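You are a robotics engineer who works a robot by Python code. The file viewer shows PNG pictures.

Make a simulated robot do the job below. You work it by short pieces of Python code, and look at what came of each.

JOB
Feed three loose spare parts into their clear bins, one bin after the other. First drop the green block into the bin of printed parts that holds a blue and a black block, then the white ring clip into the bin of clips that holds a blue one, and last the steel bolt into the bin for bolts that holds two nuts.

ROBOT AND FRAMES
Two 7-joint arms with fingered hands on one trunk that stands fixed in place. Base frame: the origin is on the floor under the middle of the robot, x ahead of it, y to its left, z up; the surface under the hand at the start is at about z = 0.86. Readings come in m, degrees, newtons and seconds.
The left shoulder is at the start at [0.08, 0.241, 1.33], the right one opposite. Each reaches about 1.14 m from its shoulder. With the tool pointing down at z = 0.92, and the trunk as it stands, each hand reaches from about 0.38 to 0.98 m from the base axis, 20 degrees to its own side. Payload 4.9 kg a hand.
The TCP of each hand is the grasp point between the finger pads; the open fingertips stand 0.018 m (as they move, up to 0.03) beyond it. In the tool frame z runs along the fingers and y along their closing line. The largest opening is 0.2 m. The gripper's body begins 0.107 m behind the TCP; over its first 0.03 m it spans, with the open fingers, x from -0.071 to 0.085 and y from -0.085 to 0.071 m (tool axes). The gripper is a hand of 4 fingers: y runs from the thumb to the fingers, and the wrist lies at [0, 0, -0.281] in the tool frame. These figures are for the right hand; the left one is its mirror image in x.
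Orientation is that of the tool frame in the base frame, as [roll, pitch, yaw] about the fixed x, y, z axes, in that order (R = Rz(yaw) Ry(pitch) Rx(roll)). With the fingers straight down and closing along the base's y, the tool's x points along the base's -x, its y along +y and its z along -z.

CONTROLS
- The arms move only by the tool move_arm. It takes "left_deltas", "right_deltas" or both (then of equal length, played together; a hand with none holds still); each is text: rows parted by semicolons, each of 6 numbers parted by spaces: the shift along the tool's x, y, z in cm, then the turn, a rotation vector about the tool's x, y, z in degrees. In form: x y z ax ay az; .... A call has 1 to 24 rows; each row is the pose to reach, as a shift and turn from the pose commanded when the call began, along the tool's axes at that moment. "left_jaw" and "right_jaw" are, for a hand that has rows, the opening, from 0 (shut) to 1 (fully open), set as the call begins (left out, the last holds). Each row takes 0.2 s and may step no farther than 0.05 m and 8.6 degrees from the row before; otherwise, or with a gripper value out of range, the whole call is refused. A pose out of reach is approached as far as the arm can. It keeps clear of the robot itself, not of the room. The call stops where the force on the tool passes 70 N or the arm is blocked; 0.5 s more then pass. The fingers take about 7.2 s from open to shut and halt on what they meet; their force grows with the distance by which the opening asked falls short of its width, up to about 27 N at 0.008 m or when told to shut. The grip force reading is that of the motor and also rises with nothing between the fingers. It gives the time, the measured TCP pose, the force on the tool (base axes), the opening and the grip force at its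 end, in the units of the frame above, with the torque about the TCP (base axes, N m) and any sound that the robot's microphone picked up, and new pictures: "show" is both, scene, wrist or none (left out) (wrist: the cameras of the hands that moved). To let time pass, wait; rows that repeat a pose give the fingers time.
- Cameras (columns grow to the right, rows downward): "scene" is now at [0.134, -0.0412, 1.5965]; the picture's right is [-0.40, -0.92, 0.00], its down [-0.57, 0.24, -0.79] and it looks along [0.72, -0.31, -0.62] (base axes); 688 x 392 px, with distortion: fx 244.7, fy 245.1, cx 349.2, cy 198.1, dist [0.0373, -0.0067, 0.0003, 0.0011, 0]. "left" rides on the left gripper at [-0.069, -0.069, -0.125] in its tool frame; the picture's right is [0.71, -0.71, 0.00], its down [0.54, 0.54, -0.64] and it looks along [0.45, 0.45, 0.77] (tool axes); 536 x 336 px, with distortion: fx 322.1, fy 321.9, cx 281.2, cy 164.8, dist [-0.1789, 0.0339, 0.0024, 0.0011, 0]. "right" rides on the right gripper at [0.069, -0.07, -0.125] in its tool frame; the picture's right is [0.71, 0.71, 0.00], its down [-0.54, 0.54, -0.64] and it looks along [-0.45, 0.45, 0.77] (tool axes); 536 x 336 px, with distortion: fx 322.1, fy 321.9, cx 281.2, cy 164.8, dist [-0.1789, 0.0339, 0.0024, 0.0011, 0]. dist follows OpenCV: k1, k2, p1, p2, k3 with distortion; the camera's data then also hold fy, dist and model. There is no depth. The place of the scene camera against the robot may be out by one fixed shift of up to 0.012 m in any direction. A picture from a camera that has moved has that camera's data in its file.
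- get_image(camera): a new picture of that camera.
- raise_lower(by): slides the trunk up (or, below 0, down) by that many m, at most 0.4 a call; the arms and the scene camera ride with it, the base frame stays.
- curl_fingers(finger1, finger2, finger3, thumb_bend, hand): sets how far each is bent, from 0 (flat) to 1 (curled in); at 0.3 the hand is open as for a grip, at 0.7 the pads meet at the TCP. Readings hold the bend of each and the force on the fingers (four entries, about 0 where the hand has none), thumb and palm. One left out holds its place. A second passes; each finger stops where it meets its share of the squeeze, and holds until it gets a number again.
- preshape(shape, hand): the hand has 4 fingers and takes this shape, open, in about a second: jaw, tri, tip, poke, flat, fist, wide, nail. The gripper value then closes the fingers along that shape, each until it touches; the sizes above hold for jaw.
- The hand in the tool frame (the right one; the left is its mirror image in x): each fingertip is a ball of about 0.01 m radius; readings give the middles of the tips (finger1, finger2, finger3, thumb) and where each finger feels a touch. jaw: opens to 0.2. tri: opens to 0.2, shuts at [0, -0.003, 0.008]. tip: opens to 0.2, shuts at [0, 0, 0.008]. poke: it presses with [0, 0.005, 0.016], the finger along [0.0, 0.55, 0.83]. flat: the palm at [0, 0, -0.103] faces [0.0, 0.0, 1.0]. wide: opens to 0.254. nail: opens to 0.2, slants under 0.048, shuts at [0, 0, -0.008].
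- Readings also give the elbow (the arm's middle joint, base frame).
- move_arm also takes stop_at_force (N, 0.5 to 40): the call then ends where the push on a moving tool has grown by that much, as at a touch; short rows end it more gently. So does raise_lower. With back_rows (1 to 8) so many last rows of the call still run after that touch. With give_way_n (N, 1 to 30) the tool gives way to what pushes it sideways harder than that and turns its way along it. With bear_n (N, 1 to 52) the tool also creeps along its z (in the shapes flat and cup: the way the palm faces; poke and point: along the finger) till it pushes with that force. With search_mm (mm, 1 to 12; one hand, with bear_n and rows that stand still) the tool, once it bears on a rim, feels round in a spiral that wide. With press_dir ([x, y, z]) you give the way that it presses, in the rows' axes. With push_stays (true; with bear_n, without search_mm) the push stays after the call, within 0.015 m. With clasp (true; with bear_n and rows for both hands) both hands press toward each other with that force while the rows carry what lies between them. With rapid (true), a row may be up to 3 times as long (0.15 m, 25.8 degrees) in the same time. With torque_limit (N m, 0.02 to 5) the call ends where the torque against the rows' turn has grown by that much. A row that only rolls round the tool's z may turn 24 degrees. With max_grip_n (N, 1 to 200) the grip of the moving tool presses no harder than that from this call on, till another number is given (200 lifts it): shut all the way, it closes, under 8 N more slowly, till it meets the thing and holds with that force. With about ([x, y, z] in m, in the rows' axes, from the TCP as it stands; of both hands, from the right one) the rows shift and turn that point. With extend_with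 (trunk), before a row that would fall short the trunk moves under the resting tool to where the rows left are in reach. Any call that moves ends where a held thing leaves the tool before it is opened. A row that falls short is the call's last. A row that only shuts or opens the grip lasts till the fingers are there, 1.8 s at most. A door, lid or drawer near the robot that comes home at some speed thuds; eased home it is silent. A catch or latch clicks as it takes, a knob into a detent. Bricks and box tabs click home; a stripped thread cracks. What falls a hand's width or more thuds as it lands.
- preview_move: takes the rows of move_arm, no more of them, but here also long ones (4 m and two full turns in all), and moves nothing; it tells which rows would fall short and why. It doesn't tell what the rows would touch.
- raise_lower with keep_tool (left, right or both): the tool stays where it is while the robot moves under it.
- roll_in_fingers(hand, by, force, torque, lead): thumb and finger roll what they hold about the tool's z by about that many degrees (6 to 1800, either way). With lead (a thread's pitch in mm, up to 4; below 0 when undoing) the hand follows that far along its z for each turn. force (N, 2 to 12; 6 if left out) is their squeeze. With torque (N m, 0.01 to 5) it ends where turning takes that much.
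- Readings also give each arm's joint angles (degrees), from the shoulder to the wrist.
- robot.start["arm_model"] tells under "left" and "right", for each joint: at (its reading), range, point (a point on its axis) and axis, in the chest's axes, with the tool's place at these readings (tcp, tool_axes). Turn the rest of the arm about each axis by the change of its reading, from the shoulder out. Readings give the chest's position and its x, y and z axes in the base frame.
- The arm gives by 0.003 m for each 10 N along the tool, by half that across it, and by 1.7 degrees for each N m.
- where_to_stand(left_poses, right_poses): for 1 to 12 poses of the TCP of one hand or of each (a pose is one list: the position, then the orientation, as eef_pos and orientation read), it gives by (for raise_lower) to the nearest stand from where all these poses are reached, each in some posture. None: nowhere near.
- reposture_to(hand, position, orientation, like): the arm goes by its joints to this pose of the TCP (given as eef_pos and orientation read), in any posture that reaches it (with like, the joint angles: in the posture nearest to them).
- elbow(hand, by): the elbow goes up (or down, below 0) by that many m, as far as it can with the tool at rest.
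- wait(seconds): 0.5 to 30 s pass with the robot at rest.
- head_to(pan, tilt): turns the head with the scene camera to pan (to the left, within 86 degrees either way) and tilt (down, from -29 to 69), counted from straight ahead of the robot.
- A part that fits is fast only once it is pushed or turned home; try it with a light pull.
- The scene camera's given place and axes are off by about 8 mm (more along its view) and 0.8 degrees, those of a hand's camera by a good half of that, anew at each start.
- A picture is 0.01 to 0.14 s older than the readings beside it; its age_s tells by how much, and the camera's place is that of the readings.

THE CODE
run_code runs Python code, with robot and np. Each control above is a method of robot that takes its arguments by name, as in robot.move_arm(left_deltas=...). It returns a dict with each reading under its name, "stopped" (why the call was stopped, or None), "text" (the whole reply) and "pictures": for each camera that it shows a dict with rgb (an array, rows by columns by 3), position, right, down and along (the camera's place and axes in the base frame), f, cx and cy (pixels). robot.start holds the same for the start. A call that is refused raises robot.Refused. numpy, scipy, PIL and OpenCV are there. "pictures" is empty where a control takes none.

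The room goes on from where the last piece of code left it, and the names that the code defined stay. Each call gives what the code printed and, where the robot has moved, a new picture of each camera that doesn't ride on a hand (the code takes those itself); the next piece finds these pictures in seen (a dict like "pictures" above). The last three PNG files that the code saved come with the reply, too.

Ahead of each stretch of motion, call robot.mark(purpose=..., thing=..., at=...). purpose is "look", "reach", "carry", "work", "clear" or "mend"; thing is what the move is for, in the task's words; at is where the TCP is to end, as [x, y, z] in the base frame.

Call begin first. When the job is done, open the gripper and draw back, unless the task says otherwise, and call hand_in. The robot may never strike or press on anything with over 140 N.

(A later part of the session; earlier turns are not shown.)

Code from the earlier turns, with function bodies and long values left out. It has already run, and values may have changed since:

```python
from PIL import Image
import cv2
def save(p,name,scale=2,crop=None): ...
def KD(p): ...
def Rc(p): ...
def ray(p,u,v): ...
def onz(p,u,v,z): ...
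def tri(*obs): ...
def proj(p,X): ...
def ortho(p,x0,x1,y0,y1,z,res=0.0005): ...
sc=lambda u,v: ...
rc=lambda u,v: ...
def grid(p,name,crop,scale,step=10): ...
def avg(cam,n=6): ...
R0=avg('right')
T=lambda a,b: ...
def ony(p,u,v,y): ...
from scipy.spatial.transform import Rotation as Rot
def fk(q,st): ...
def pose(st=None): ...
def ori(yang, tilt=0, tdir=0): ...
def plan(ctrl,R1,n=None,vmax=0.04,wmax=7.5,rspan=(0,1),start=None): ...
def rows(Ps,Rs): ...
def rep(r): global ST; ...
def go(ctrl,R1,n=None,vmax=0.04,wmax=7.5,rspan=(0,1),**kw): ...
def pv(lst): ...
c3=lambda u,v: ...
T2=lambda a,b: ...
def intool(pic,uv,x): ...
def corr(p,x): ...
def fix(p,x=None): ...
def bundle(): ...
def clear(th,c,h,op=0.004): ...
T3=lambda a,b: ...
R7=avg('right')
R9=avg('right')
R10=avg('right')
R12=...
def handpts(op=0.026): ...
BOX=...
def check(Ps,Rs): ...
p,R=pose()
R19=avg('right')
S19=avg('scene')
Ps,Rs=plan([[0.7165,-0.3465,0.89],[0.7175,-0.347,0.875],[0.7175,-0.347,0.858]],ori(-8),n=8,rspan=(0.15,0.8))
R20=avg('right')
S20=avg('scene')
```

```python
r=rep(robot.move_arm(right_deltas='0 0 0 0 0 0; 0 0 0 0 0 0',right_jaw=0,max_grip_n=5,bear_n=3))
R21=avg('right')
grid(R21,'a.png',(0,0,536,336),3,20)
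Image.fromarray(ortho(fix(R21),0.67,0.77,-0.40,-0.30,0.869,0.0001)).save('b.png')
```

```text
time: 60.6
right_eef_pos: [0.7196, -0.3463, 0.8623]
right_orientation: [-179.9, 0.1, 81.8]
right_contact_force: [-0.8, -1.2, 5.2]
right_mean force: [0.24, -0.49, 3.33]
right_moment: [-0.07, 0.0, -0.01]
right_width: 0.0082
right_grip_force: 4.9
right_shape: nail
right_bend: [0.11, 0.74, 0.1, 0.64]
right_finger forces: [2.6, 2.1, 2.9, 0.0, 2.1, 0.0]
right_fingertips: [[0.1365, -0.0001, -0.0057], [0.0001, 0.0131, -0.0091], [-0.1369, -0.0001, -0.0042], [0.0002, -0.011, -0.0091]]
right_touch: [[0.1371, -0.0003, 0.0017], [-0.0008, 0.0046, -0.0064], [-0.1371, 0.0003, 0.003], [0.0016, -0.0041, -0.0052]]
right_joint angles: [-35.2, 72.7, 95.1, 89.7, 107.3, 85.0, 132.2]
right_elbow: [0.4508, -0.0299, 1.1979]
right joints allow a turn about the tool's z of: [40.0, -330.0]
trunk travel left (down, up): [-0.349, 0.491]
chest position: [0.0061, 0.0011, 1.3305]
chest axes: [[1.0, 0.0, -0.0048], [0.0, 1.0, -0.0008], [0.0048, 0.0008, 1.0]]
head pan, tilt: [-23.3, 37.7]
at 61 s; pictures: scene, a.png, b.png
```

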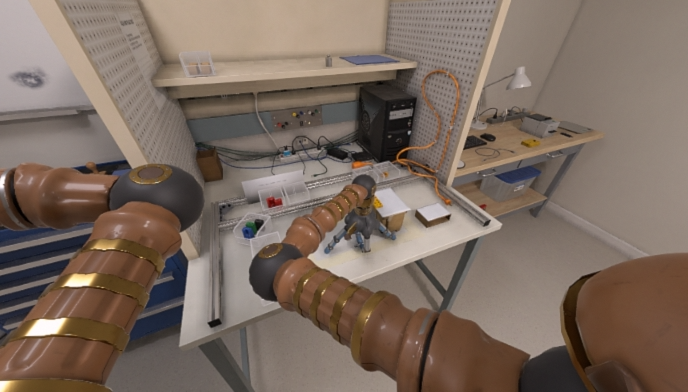

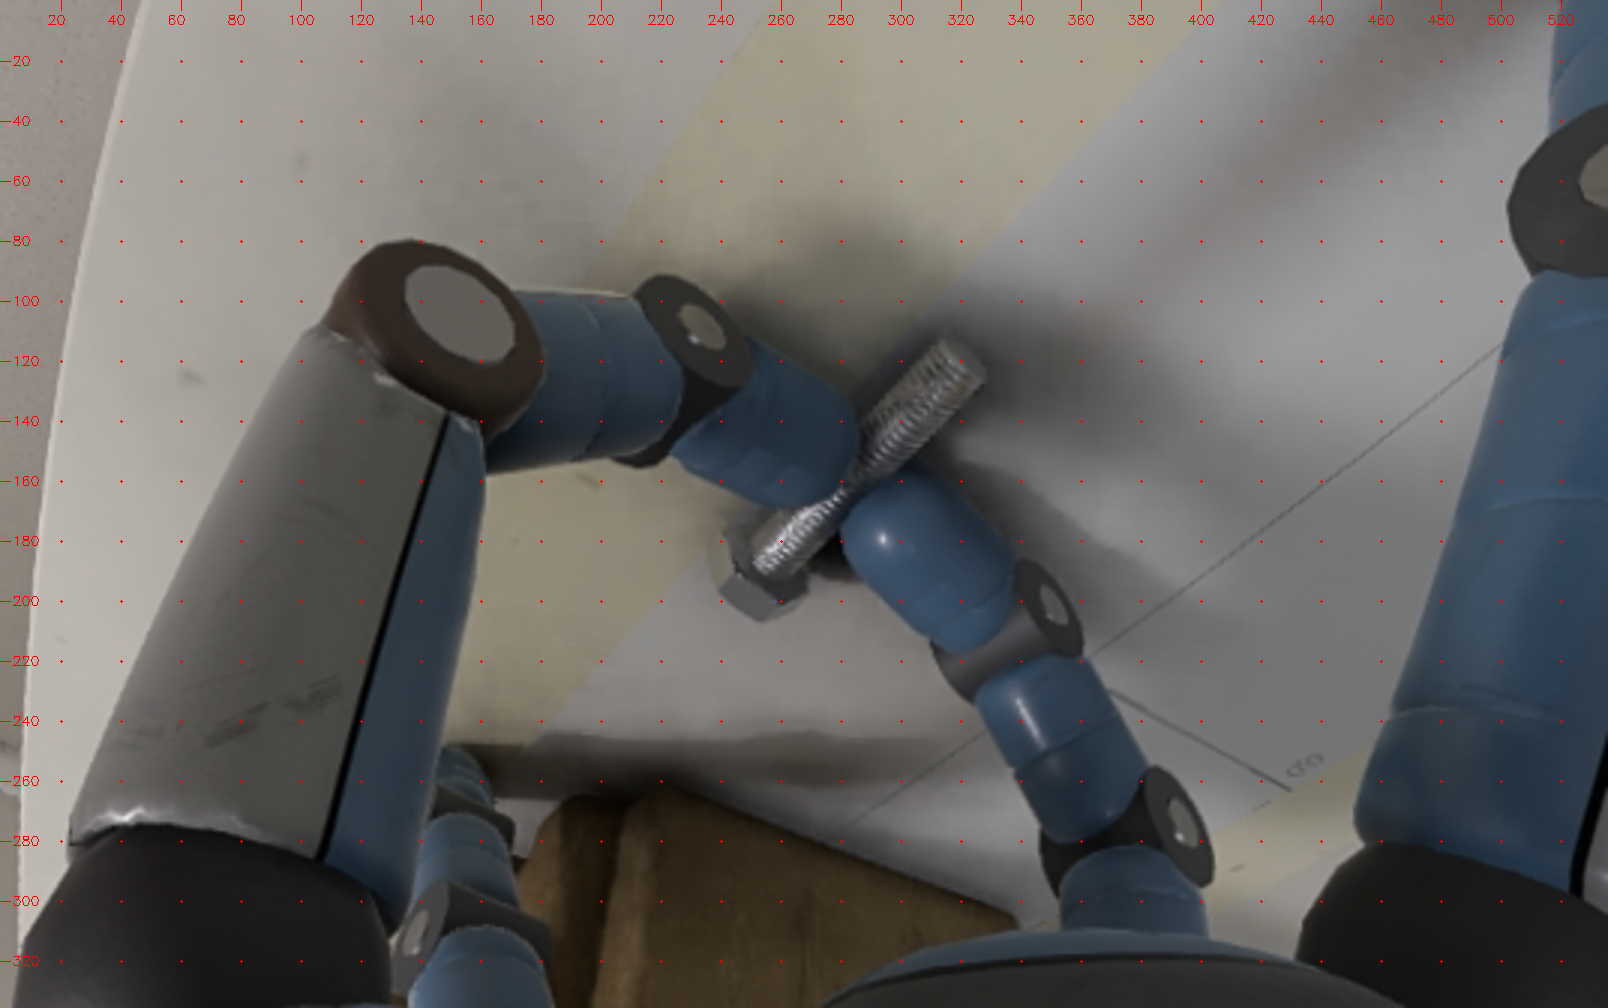

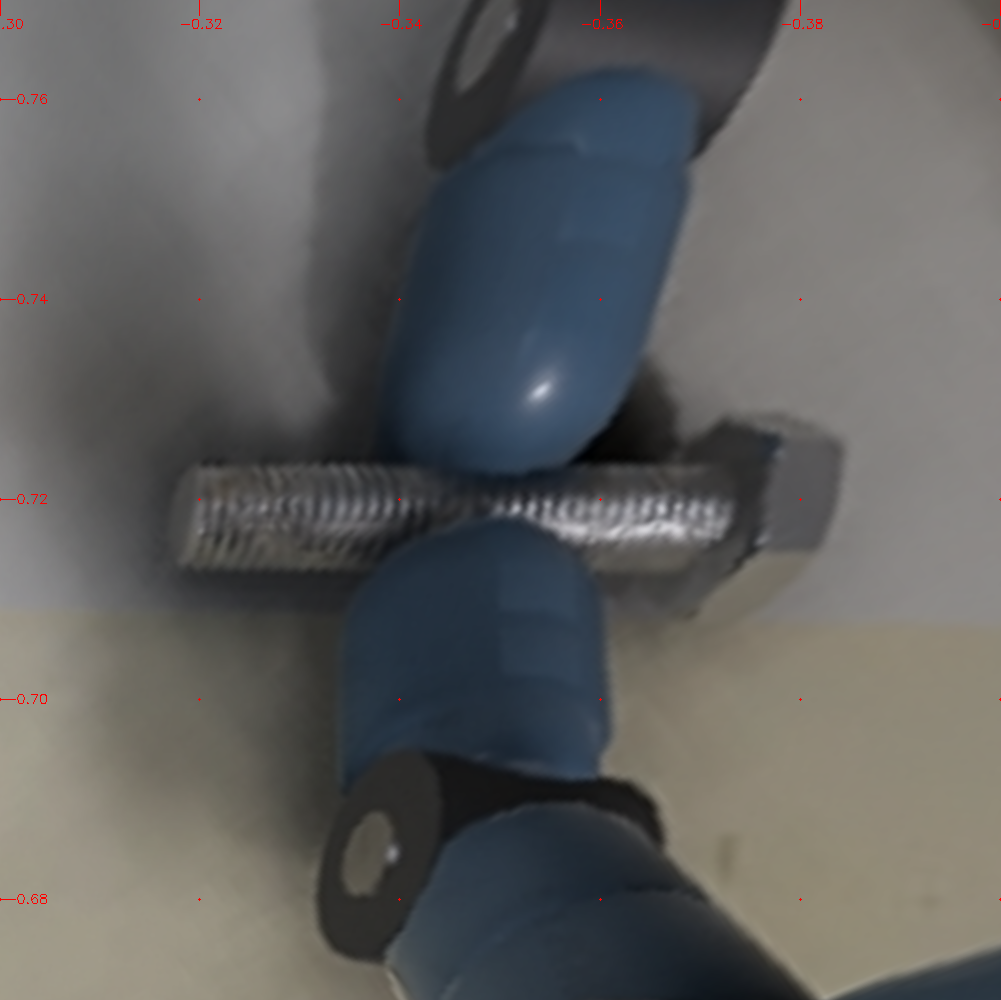

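```python
robot.mark(purpose='carry',thing='steel bolt',at=[0.655,-0.004,0.925])
r=rep(robot.move_arm(right_deltas='0 0 -0.8 0 0 0; 0.05 -0.2 -1.6 0 0 0; 0.1 -0.5 -2.4 0 0 0; 0.2 -0.9 -3.2 0 0 0'))
R22=avg('right')
grid(R22,'a.png',(0,0,536,336),3,20)
```

```text
time: 61.9
right_eef_pos: [0.71, -0.3436, 0.8929]
right_orientation: [-179.8, -0.1, 81.8]
right_contact_force: [-0.4, 0.0, -0.4]
right_moment: [-0.01, -0.01, -0.01]
right_width: 0.006
right_grip_force: 4.4
right_shape: nail
right_bend: [0.22, 0.74, 0.19, 0.64]
right_finger forces: [0.0, 2.1, 0.0, 0.0, 2.1, 0.1]
right_fingertips: [[0.1215, -0.0001, 0.0029], [0.0001, 0.012, -0.0096], [-0.1253, 0.0001, 0.0022], [0.0002, -0.011, -0.0091]]
right_touch: [-, [0.0001, 0.0065, 0.0], -, [-0.0019, -0.004, 0.0004]]
right_joint angles: [-36.4, 74.8, 94.1, 93.1, 105.6, 87.0, 130.5]
right_elbow: [0.453, -0.0198, 1.2102]
right joints allow a turn about the tool's z of: [40.0, -320.0]
trunk travel left (down, up): [-0.349, 0.491]
chest position: [0.0065, 0.0009, 1.3304]
chest axes: [[1.0, 0.0, -0.0051], [0.0, 1.0, -0.0007], [0.0051, 0.0007, 1.0]]
head pan, tilt: [-23.3, 37.7]
at 62 s; pictures: scene, a.png
```

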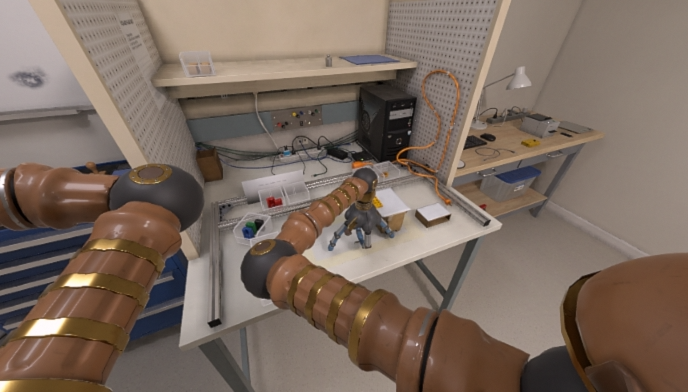

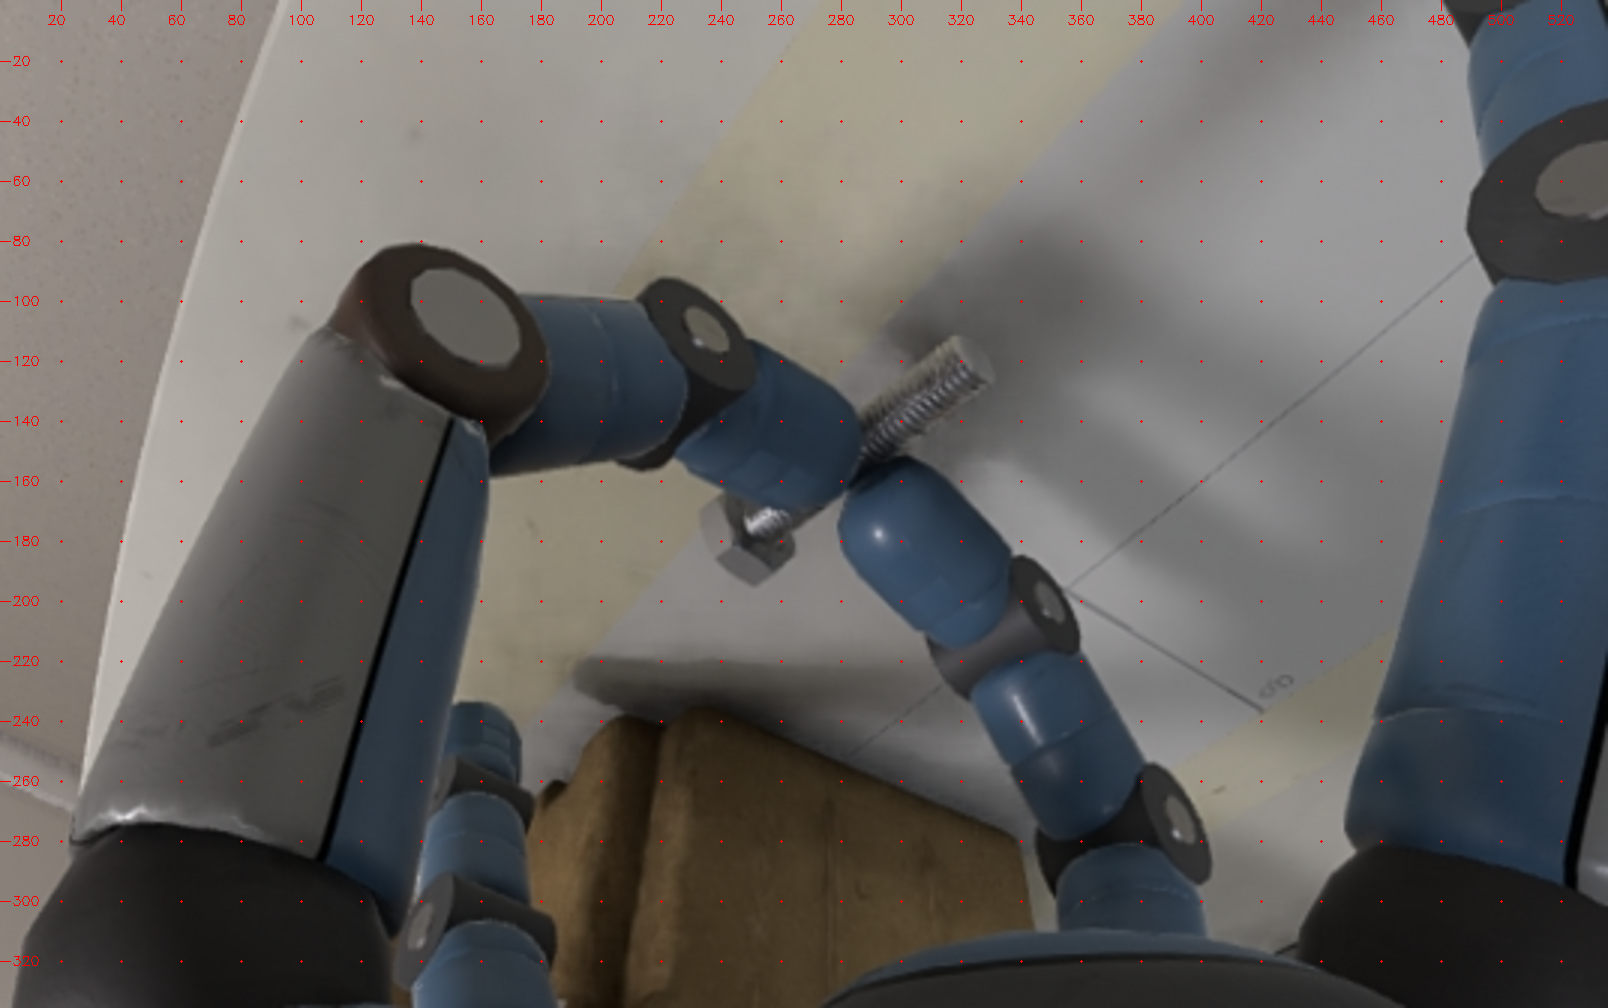

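```python
pv([([0.70,-0.26,0.90],ori(-5)),([0.69,-0.19,0.95],ori(0)),([0.67,-0.09,0.955],ori(5)),([0.657,0.0,0.95],ori(8)),([0.657,0.0,0.912],ori(8))])
Ps,Rs=plan([[0.70,-0.26,0.90]],ori(-5),n=8)
print(check(Ps,Rs))
r=rep(robot.move_arm(right_deltas=rows(Ps,Rs)))
R23=avg('right')
Image.fromarray(np.hstack([cv2.resize(q['rgb'][100:220,220:345],None,fx=4,fy=4,interpolation=cv2.INTER_CUBIC) for q in (R21,R22,R23)])).save('a.png')
```

```text
every row is in reach
right fingertips at the last pose, as now bent (base frame): [[0.639, 0.121, 0.908], [0.668, 0.003, 0.92], [0.674, -0.123, 0.909], [0.645, -0.001, 0.92]]
{'box': array([0.03 , 0.032, 0.035, 0.037, 0.039, 0.044, 0.049, 0.051]), 'bins': array([0.126, 0.117, 0.102, 0.087, 0.072, 0.057, 0.048, 0.045]), 'bin1': array([0.192, 0.187, 0.179, 0.172, 0.167, 0.162, 0.16 , 0.159]), 'lid': array([0.013, 0.015, 0.019, 0.025, 0.033, 0.042, 0.048, 0.05 ]), 'flap': array([0.017, 0.019, 0.021, 0.024, 0.032, 0.043, 0.05 , 0.053])}
time: 63.8
right_eef_pos: [0.6996, -0.2597, 0.898]
right_orientation: [-180.0, -0.1, 84.9]
right_contact_force: [0.7, 0.2, -0.5]
right_moment: [-0.01, -0.01, -0.01]
right_width: 0.006
right_grip_force: 5.5
right_shape: nail
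right_bend: [0.22, 0.74, 0.19, 0.64]
right_finger forces: [0.0, 2.1, 0.0, 0.0, 2.2, 0.0]
right_fingertips: [[0.1215, -0.0001, 0.0029], [0.0001, 0.012, -0.0096], [-0.1253, 0.0001, 0.0022], [0.0002, -0.011, -0.0091]]
right_touch: [-, [-0.0001, 0.0061, -0.0001], -, [-0.0001, -0.0032, -0.0008]]
right_joint angles: [-45.9, 75.4, 94.9, 97.2, 105.5, 87.1, 132.7]
right_elbow: [0.41, 0.0406, 1.2147]
right joints allow a turn about the tool's z of: [40.0, -320.0]
trunk travel left (down, up): [-0.349, 0.491]
chest position: [0.0064, 0.0014, 1.3303]
chest axes: [[1.0, 0.0, -0.005], [0.0, 1.0, -0.001], [0.005, 0.001, 1.0]]
head pan, tilt: [-23.3, 37.7]
at 64 s; pictures: scene, a.png
```

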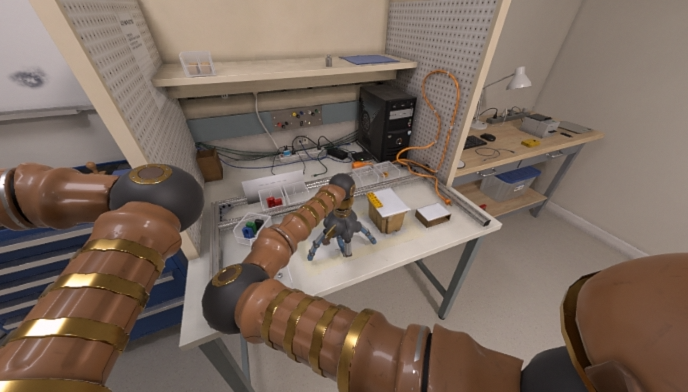

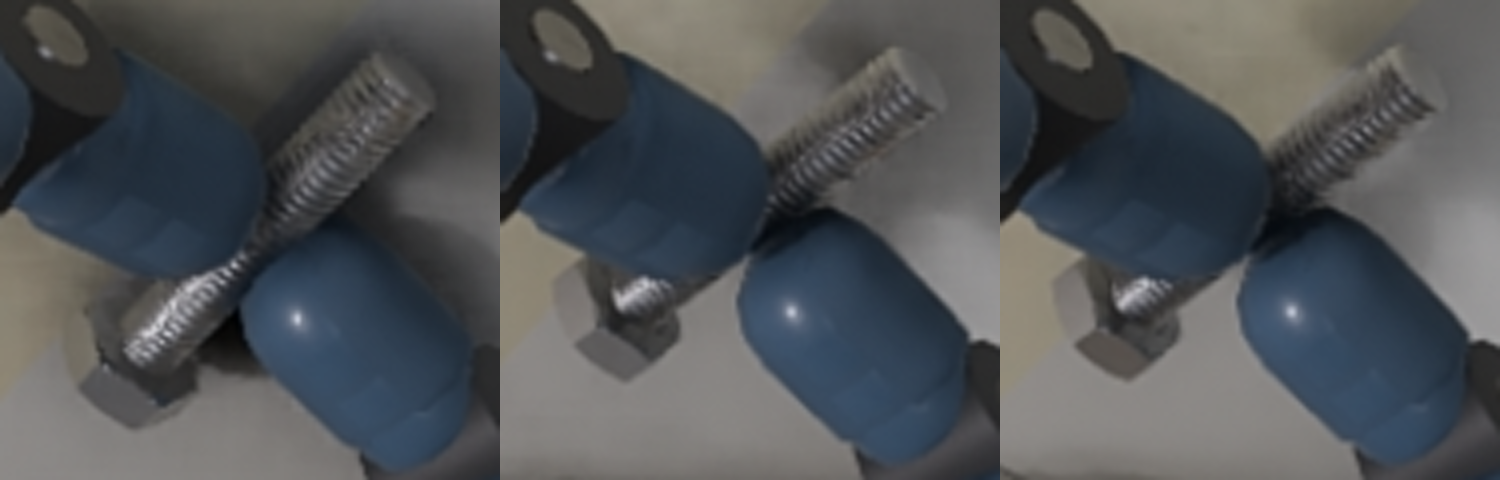

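```python
p,R=pose()
Ps,Rs=plan([p+[0,0.015,0.075],[0.70,-0.18,0.975],[0.685,-0.08,0.965],[0.657,-0.002,0.96]],ori(5),n=16)
print(Ps,check(Ps,Rs)['bins']);t=robot.preview_move(right_deltas=rows(Ps,Rs))['text'];print(t)
if t.startswith('every row') and check(Ps,Rs)['bins'].min()>0.012:
    r=rep(robot.move_arm(right_deltas=rows(Ps,Rs)))
    print(r['left_elbow'],r['left_eef_pos'],r['left_contact_force'])
    R24=avg('right');S24=avg('scene')
    grid(R24,'a.png',(0,0,536,336),3,20)
    Image.fromarray(np.hstack([ortho(fix(R24),0.57,0.77,-0.08,0.08,z,0.00025) for z in (0.925,0.866)])).save('b.png')
```

```text
[[ 0.6996 -0.2591  0.9007]
 [ 0.6996 -0.257   0.9086]
 [ 0.6996 -0.252   0.9214]
 [ 0.6994 -0.2414  0.9373]
 [ 0.6986 -0.2219  0.9523]
 [ 0.6968 -0.1973  0.9614]
 [ 0.6942 -0.1714  0.9657]
 [ 0.6908 -0.1453  0.9672]
 [ 0.6867 -0.1193  0.9671]
 [ 0.6818 -0.0934  0.9661]
 [ 0.6762 -0.0677  0.9646]
 [ 0.6701 -0.0438  0.9629]
 [ 0.6648 -0.0254  0.9616]
 [ 0.6606 -0.0124  0.9607]
 [ 0.6579 -0.0046  0.9602]
 [ 0.657  -0.002   0.96  ]] [0.044 0.042 0.037 0.032 0.031 0.025 0.021 0.022 0.022 0.021 0.02  0.025
 0.031 0.03  0.029 0.029]
every row is in reach
right fingertips at the last pose, as now bent (base frame): [[0.645, 0.119, 0.957], [0.668, 0.0, 0.969], [0.667, -0.126, 0.959], [0.645, -0.002, 0.969]]
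time: 67.5
right_eef_pos: [0.6566, -0.0009, 0.9601]
right_orientation: [180.0, 0.2, 95.3]
right_contact_force: [0.1, 0.3, -1.2]
right_moment: [-0.05, 0.02, 0.0]
right_width: 0.006
right_grip_force: 5.1
right_shape: nail
right_bend: [0.22, 0.74, 0.19, 0.64]
right_finger forces: [0.1, 2.0, 0.0, 0.0, 2.1, 0.1]
right_fingertips: [[0.1215, -0.0001, 0.0029], [0.0001, 0.012, -0.0096], [-0.1253, 0.0001, 0.0022], [0.0002, -0.011, -0.0091]]
right_touch: [-, [0.0005, 0.0059, -0.0005], -, [0.0005, -0.0038, -0.0005]]
right_joint angles: [-70.1, 77.2, 89.0, 98.7, 102.7, 92.7, 146.5]
right_elbow: [0.2651, 0.1532, 1.2342]
right joints allow a turn about the tool's z of: [0.0, -330.0]
trunk travel left (down, up): [-0.349, 0.491]
chest position: [0.0067, 0.0023, 1.3305]
chest axes: [[1.0, 0.0, -0.0046], [0.0, 1.0, -0.0019], [0.0046, 0.0019, 1.0]]
head pan, tilt: [-23.3, 37.7]
[0.5055, 0.1041, 1.3686] [0.5093, 0.5147, 1.1558] [-0.9, -0.8, 0.8]
at 67 s; pictures: scene, a.png, b.png
```

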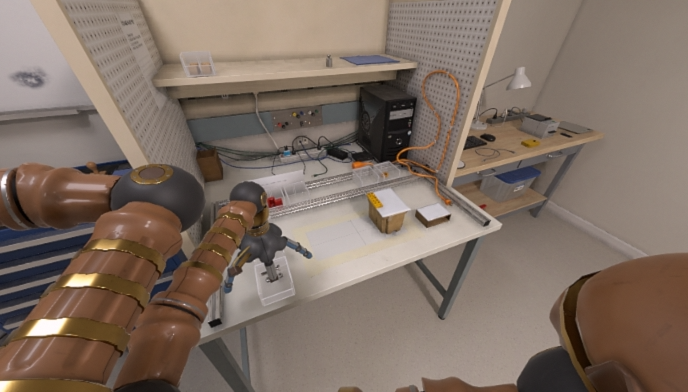

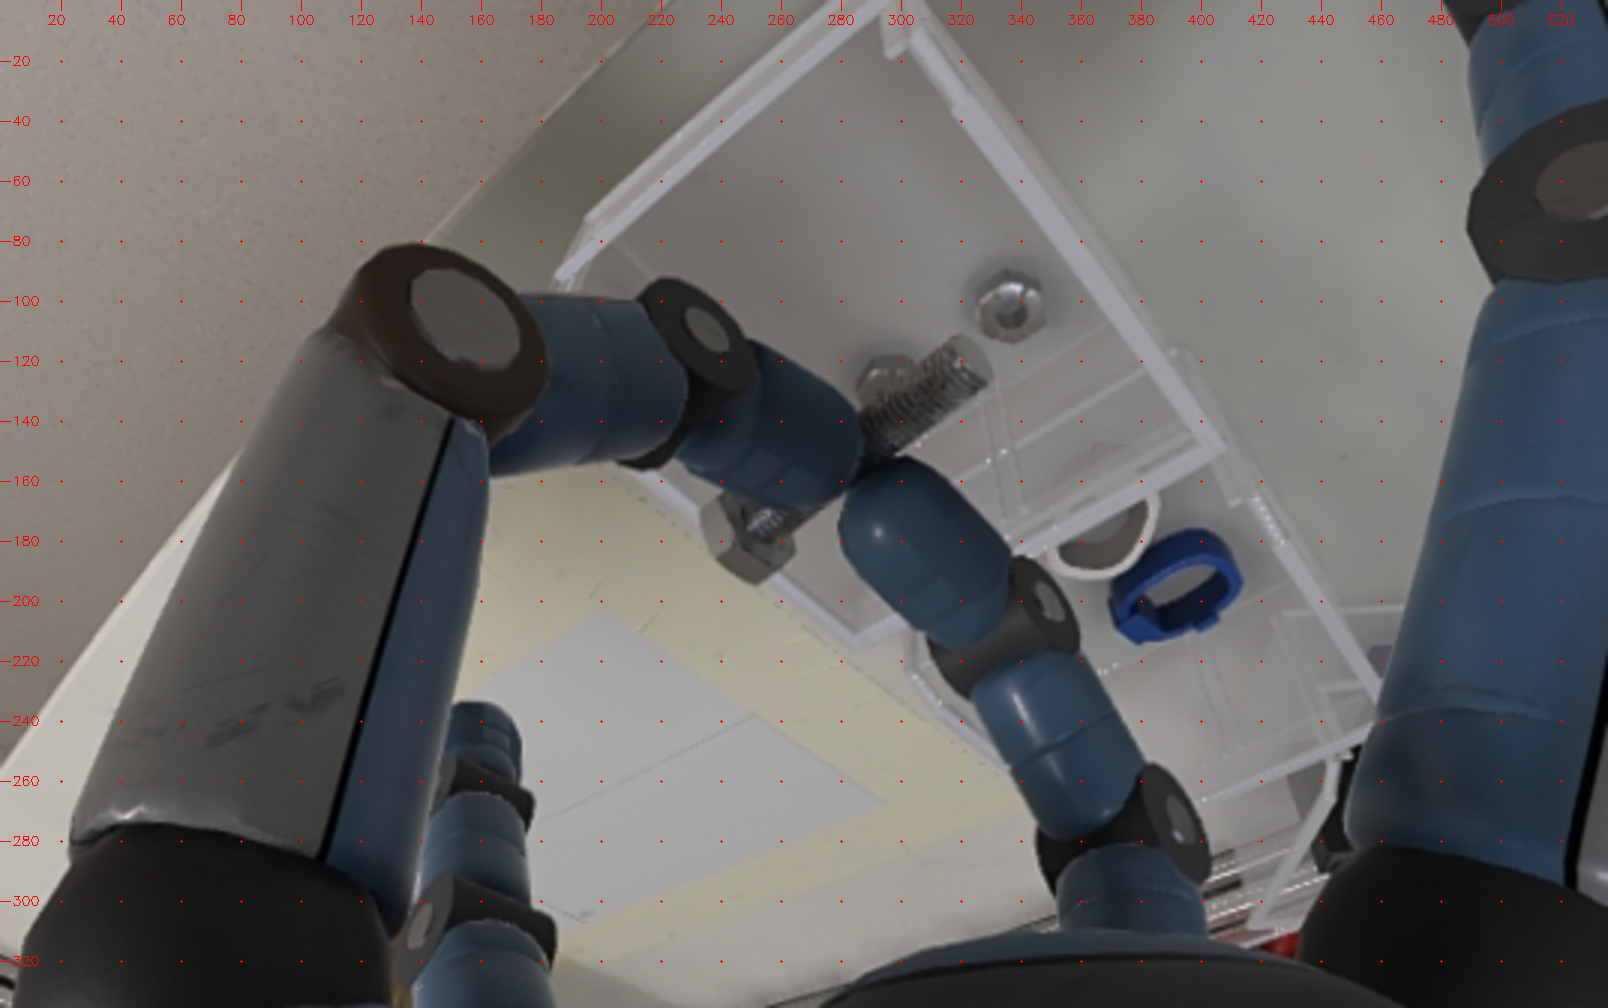

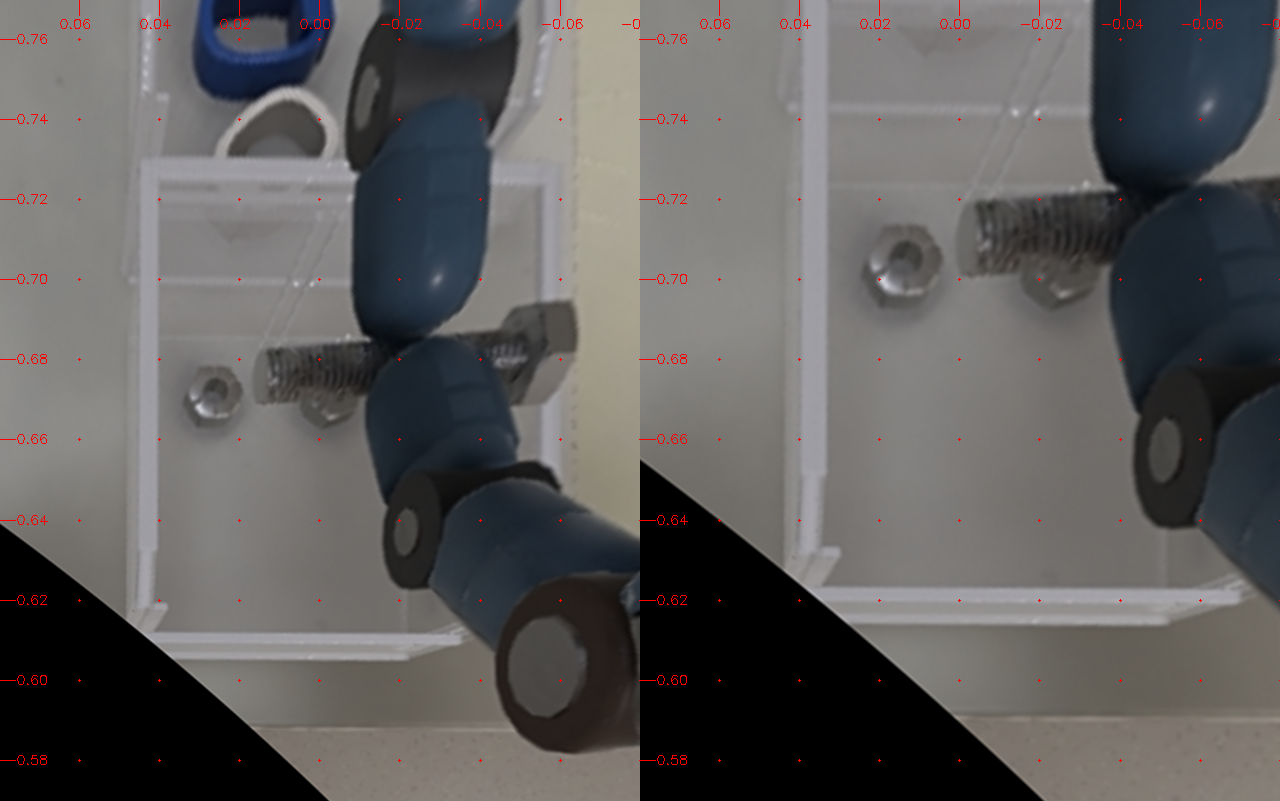

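```python
Ps,Rs=plan([[0.654,-0.004,0.912]],ori(5),n=6)
t=robot.preview_move(right_deltas=rows(Ps,Rs))['text'];print(t)
robot.mark(purpose='carry',thing='steel bolt',at=[0.654,-0.004,0.912])
r=rep(robot.move_arm(right_deltas=rows(Ps,Rs)))
if r['stopped'] is None:
    robot.mark(purpose='clear',thing='steel bolt',at=[0.654,-0.004,0.912])
    r=rep(robot.move_arm(right_deltas='0 0 0 0 0 0',right_jaw=0.1))
R25=avg('right');S25=avg('scene')
grid(R25,'a.png',(0,0,536,336),3,20)
```

```text
every row is in reach
right fingertips at the last pose, as now bent (base frame): [[0.643, 0.116, 0.909], [0.665, -0.003, 0.921], [0.664, -0.129, 0.91], [0.642, -0.005, 0.921]]
time: 69.2
right_eef_pos: [0.6524, -0.005, 0.9116]
right_orientation: [-179.9, 0.1, 94.9]
right_contact_force: [-0.5, -0.2, -0.2]
right_moment: [-0.01, 0.04, -0.01]
right_width: 0.0056
right_grip_force: 5.0
right_shape: nail
right_bend: [0.22, 0.74, 0.19, 0.64]
right_finger forces: [0.0, 2.3, 0.0, 0.0, 2.3, 0.0]
right_fingertips: [[0.1215, -0.0001, 0.0029], [0.0001, 0.012, -0.0096], [-0.1253, 0.0001, 0.0022], [0.0002, -0.011, -0.0091]]
right_touch: [-, [-0.0004, 0.0062, 0.0004], -, [0.0004, -0.0036, 0.0004]]
right_joint angles: [-70.3, 73.8, 92.0, 97.7, 106.3, 90.1, 147.5]
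right_elbow: [0.2644, 0.1472, 1.2018]
right joints allow a turn about the tool's z of: [20.0, -330.0]
trunk travel left (down, up): [-0.349, 0.491]
chest position: [0.0067, 0.0022, 1.331]
chest axes: [[1.0, 0.0, -0.0046], [0.0, 1.0, -0.0018], [0.0046, 0.0018, 1.0]]
head pan, tilt: [-23.3, 37.7]
time: 70.4
right_eef_pos: [0.6522, -0.0045, 0.9118]
right_orientation: [-179.9, 0.1, 94.9]
right_contact_force: [-0.3, -0.8, -0.4]
right_mean force: [-0.05, 0.01, -0.2]
right_moment: [0.0, -0.01, 0.01]
right_width: 0.0199
right_grip_force: 0.1
right_shape: nail
right_bend: [0.0, 0.72, 0.0, 0.61]
right_finger forces: [0.0, 0.1, 0.0, 0.0, 0.0, 0.0]
right_fingertips: [[0.1449, -0.0001, -0.0116], [-0.0005, 0.0198, -0.0082], [-0.1447, -0.0006, -0.0129], [0.0002, -0.02, -0.0077]]
right_joint angles: [-70.4, 73.8, 91.9, 97.7, 106.3, 90.1, 147.5]
right_elbow: [0.2644, 0.1472, 1.2018]
right joints allow a turn about the tool's z of: [20.0, -330.0]
trunk travel left (down, up): [-0.349, 0.491]
chest position: [0.0066, 0.0022, 1.331]
chest axes: [[1.0, 0.0, -0.0045], [0.0, 1.0, -0.0018], [0.0045, 0.0018, 1.0]]
head pan, tilt: [-23.3, 37.7]
at 70 s; pictures: scene, a.png
```

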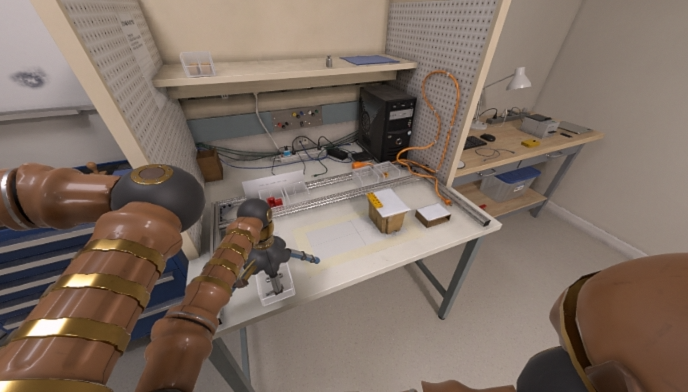

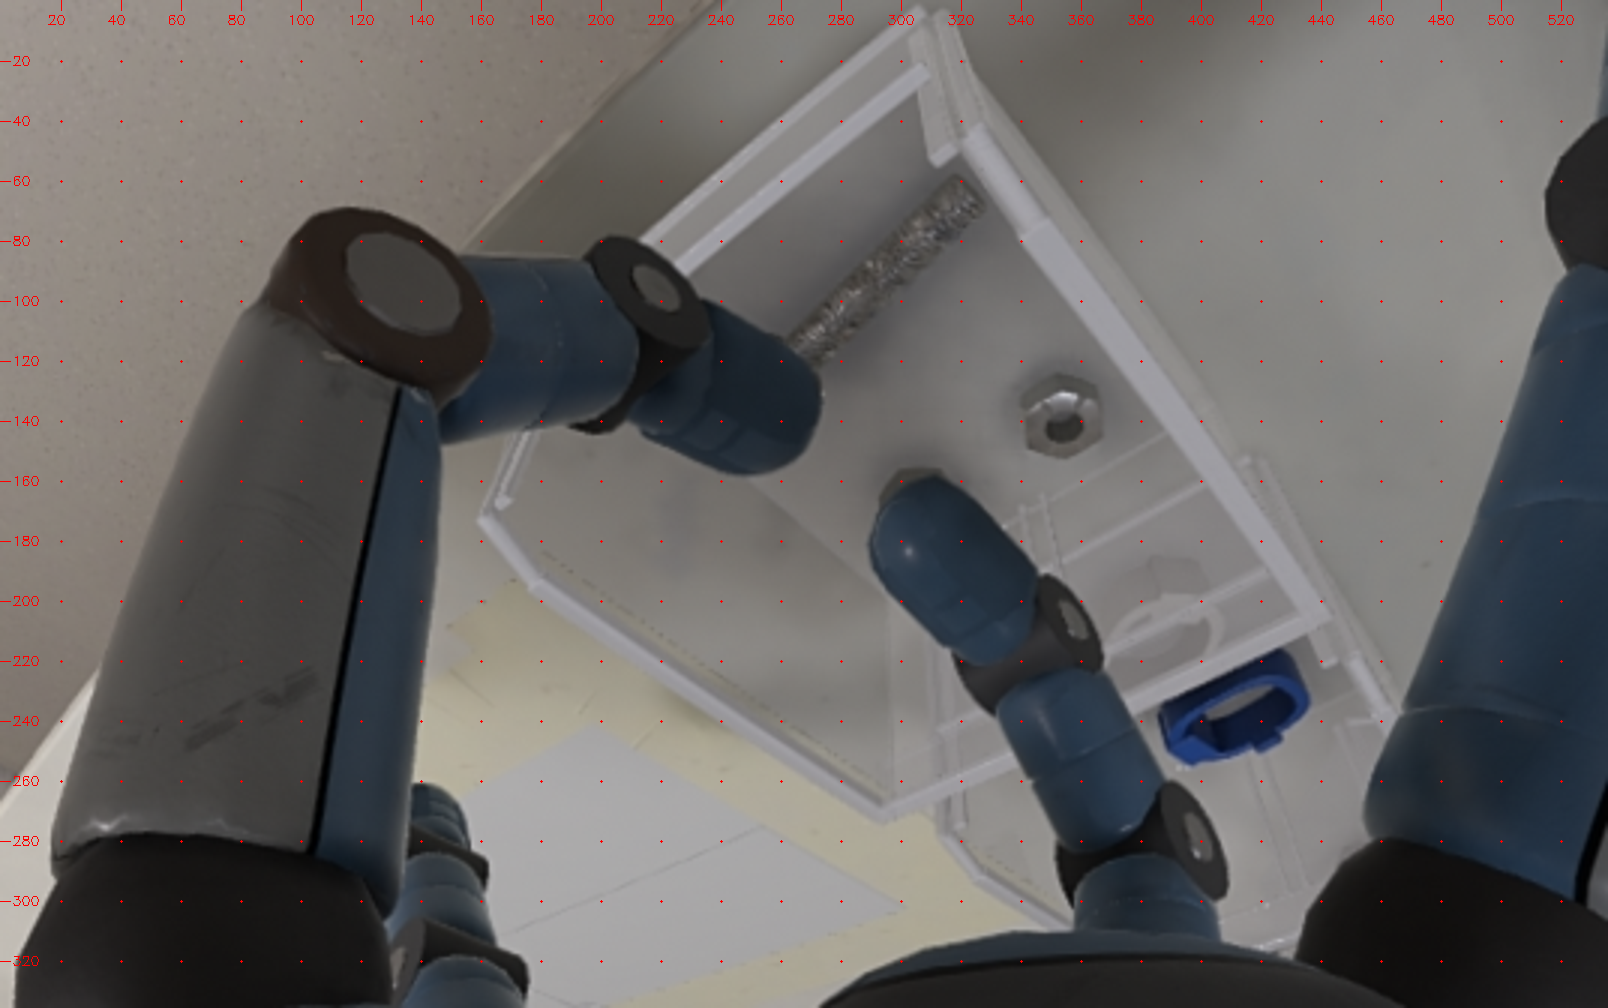

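```python
p,R=pose()
A=plan([p+[0,0,0.045],[0.652,-0.02,0.965],[0.652,-0.10,0.968]],ori(10),n=7,rspan=(0.4,1))
B=plan([[0.652,-0.25,0.985],[0.648,-0.38,1.06],[0.645,-0.45,1.14]],ori(50),n=14,start=(A[0][-1],A[1][-1]))
print(check(*A)['bins'],{k:v.min() for k,v in check(*B).items()})
t=robot.preview_move(right_deltas=rows(np.vstack([A[0],B[0]]),Rot.concatenate([A[1],B[1]])))['text'];print(t)
if t.startswith('every row'):
    robot.mark(purpose='clear',thing='steel bolt',at=[0.645,-0.45,1.14])
    r=rep(robot.move_arm(right_deltas=rows(*A)))
    if r['stopped'] is None: r=rep(robot.move_arm(right_deltas=rows(*B),right_jaw=1,max_grip_n=200))
    R26=avg('right');S26=avg('scene')
    grid(R26,'a.png',(0,0,536,336),3,20)
    grid(S26,'b.png',(200,170,460,330),6,20)
```

```text
[-0.012  0.006  0.025  0.023  0.022  0.023  0.023] {'box': np.float64(0.049), 'bins': np.float64(0.023), 'bin1': np.float64(0.164), 'lid': np.float64(0.047), 'flap': np.float64(0.066)}
every row is in reach
right fingertips at the last pose, as now bent (base frame): [[0.535, -0.358, 1.151], [0.659, -0.435, 1.147], [0.757, -0.544, 1.152], [0.633, -0.466, 1.147]]
time: 72.3
right_eef_pos: [0.652, -0.1004, 0.9679]
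right_orientation: [179.8, -0.3, 100.2]
right_contact_force: [0.2, 0.1, -0.3]
right_moment: [-0.04, -0.02, -0.01]
right_width: 0.0199
right_grip_force: 0.1
right_shape: nail
right_bend: [0.0, 0.72, 0.0, 0.61]
right_finger forces: [0.1, 0.0, 0.0, 0.1, 0.0, 0.0]
right_fingertips: [[0.1455, -0.0003, -0.0126], [-0.0005, 0.0198, -0.0082], [-0.1459, 0.001, -0.0132], [0.0002, -0.02, -0.0077]]
right_joint angles: [-64.3, 76.0, 88.5, 105.4, 103.7, 95.0, 129.6]
right_elbow: [0.3041, 0.1349, 1.2237]
right joints allow a turn about the tool's z of: [30.0, -310.0]
trunk travel left (down, up): [-0.349, 0.491]
chest position: [0.0067, 0.0019, 1.331]
chest axes: [[1.0, 0.0, -0.0046], [0.0, 1.0, -0.0016], [0.0046, 0.0016, 1.0]]
head pan, tilt: [-23.3, 37.7]
time: 76.3
right_eef_pos: [0.6468, -0.4489, 1.1414]
right_orientation: [180.0, 0.0, 139.9]
right_contact_force: [0.8, 0.6, 0.2]
right_moment: [-0.01, 0.02, -0.01]
right_width: 0.1998
right_grip_force: 0.1
right_shape: nail
right_bend: [0.0, 0.3, 0.0, 0.3]
right_finger forces: [0.0, 0.0, 0.0, 0.1, 0.0, 0.1]
right_fingertips: [[0.1455, -0.0003, -0.0126], [0.0002, 0.1101, 0.0079], [-0.1459, 0.001, -0.0132], [-0.0007, -0.1103, 0.0084]]
right_joint angles: [-28.3, 93.7, 81.3, 102.5, 84.7, 97.7, 55.2]
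right_elbow: [0.4922, -0.0676, 1.3645]
right joints allow a turn about the tool's z of: [110.0, -230.0]
trunk travel left (down, up): [-0.349, 0.491]
chest position: [0.0072, -0.0001, 1.331]
chest axes: [[1.0, 0.0, -0.0052], [0.0, 1.0, -0.0002], [0.0052, 0.0002, 1.0]]
head pan, tilt: [-23.3, 37.7]
at 76 s; pictures: scene, a.png, b.png
```

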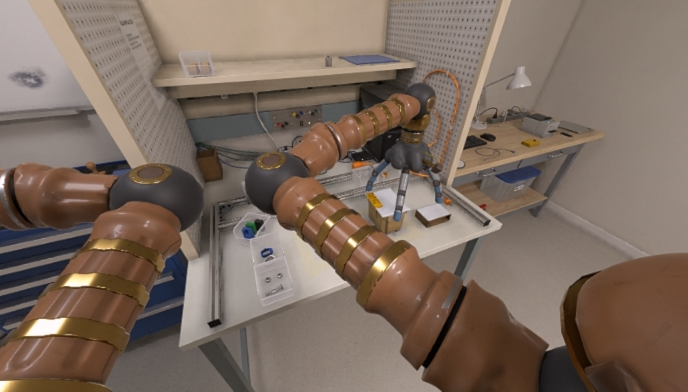

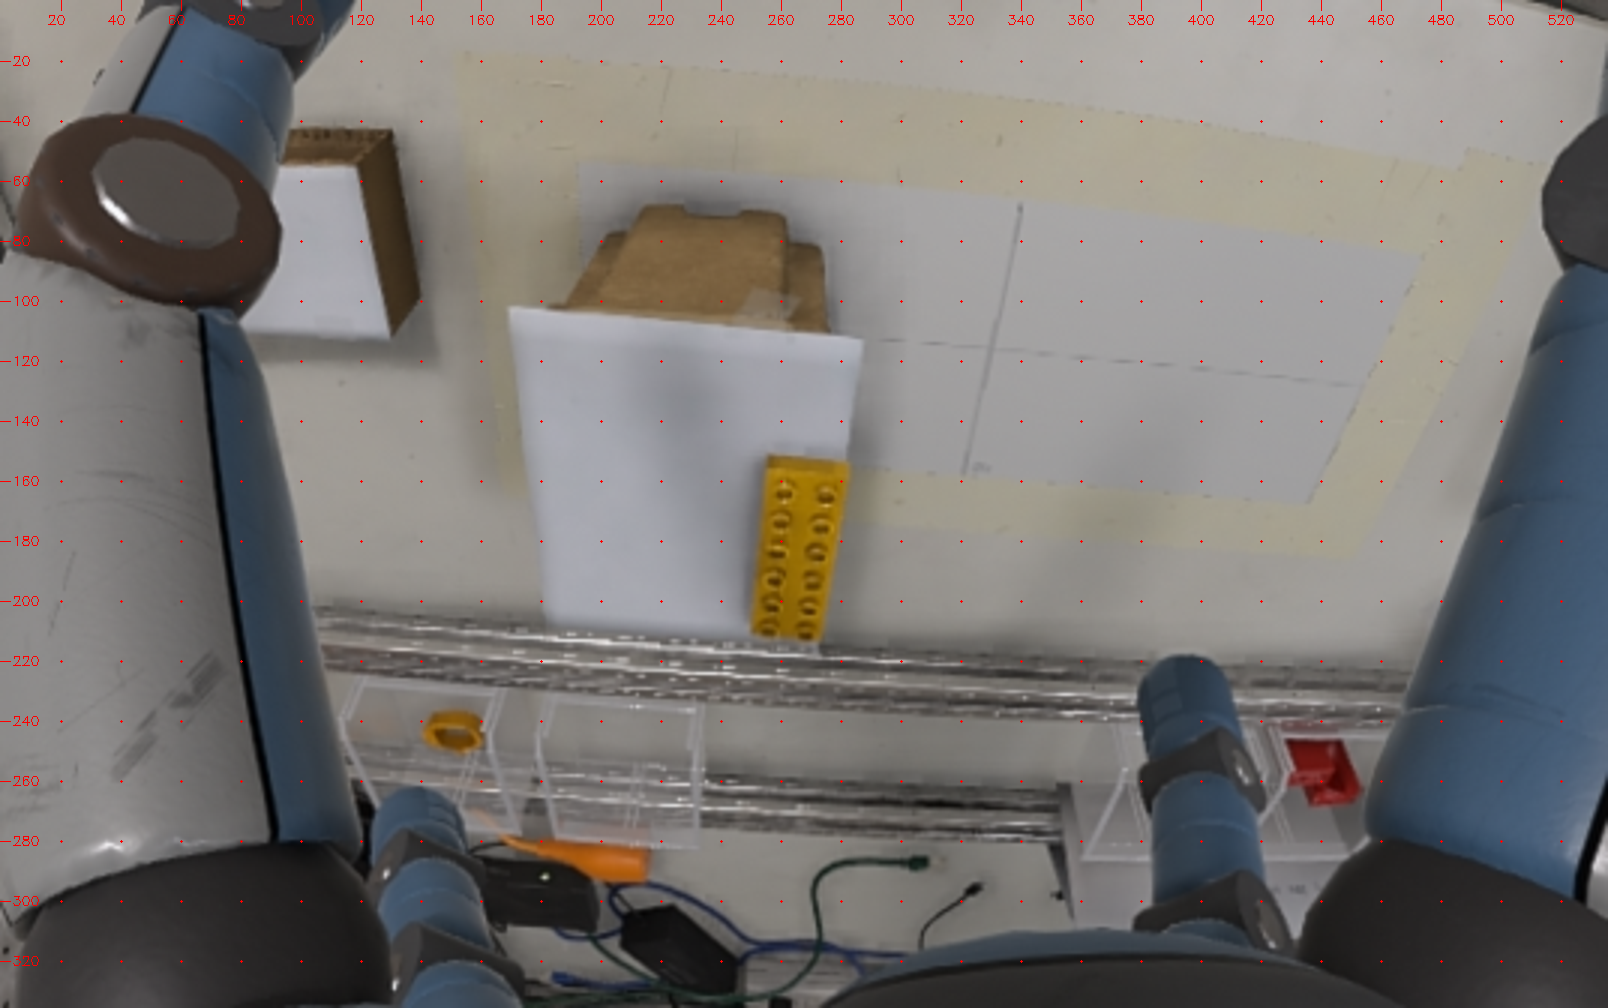

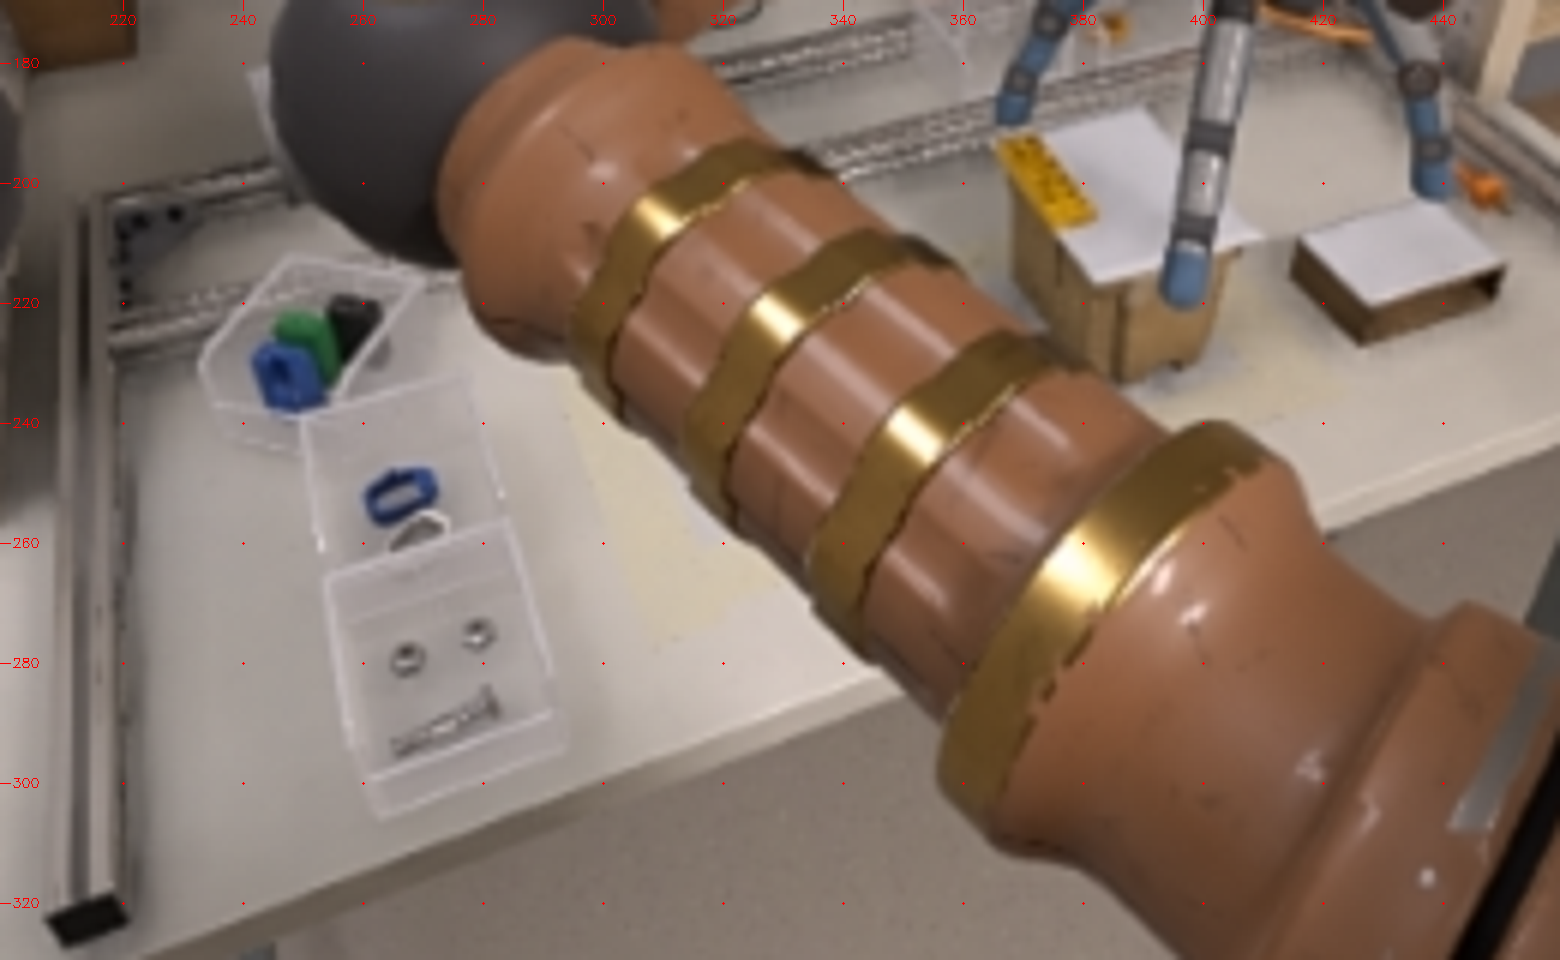

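Request:
hand_in()

```text
Handed in.
```

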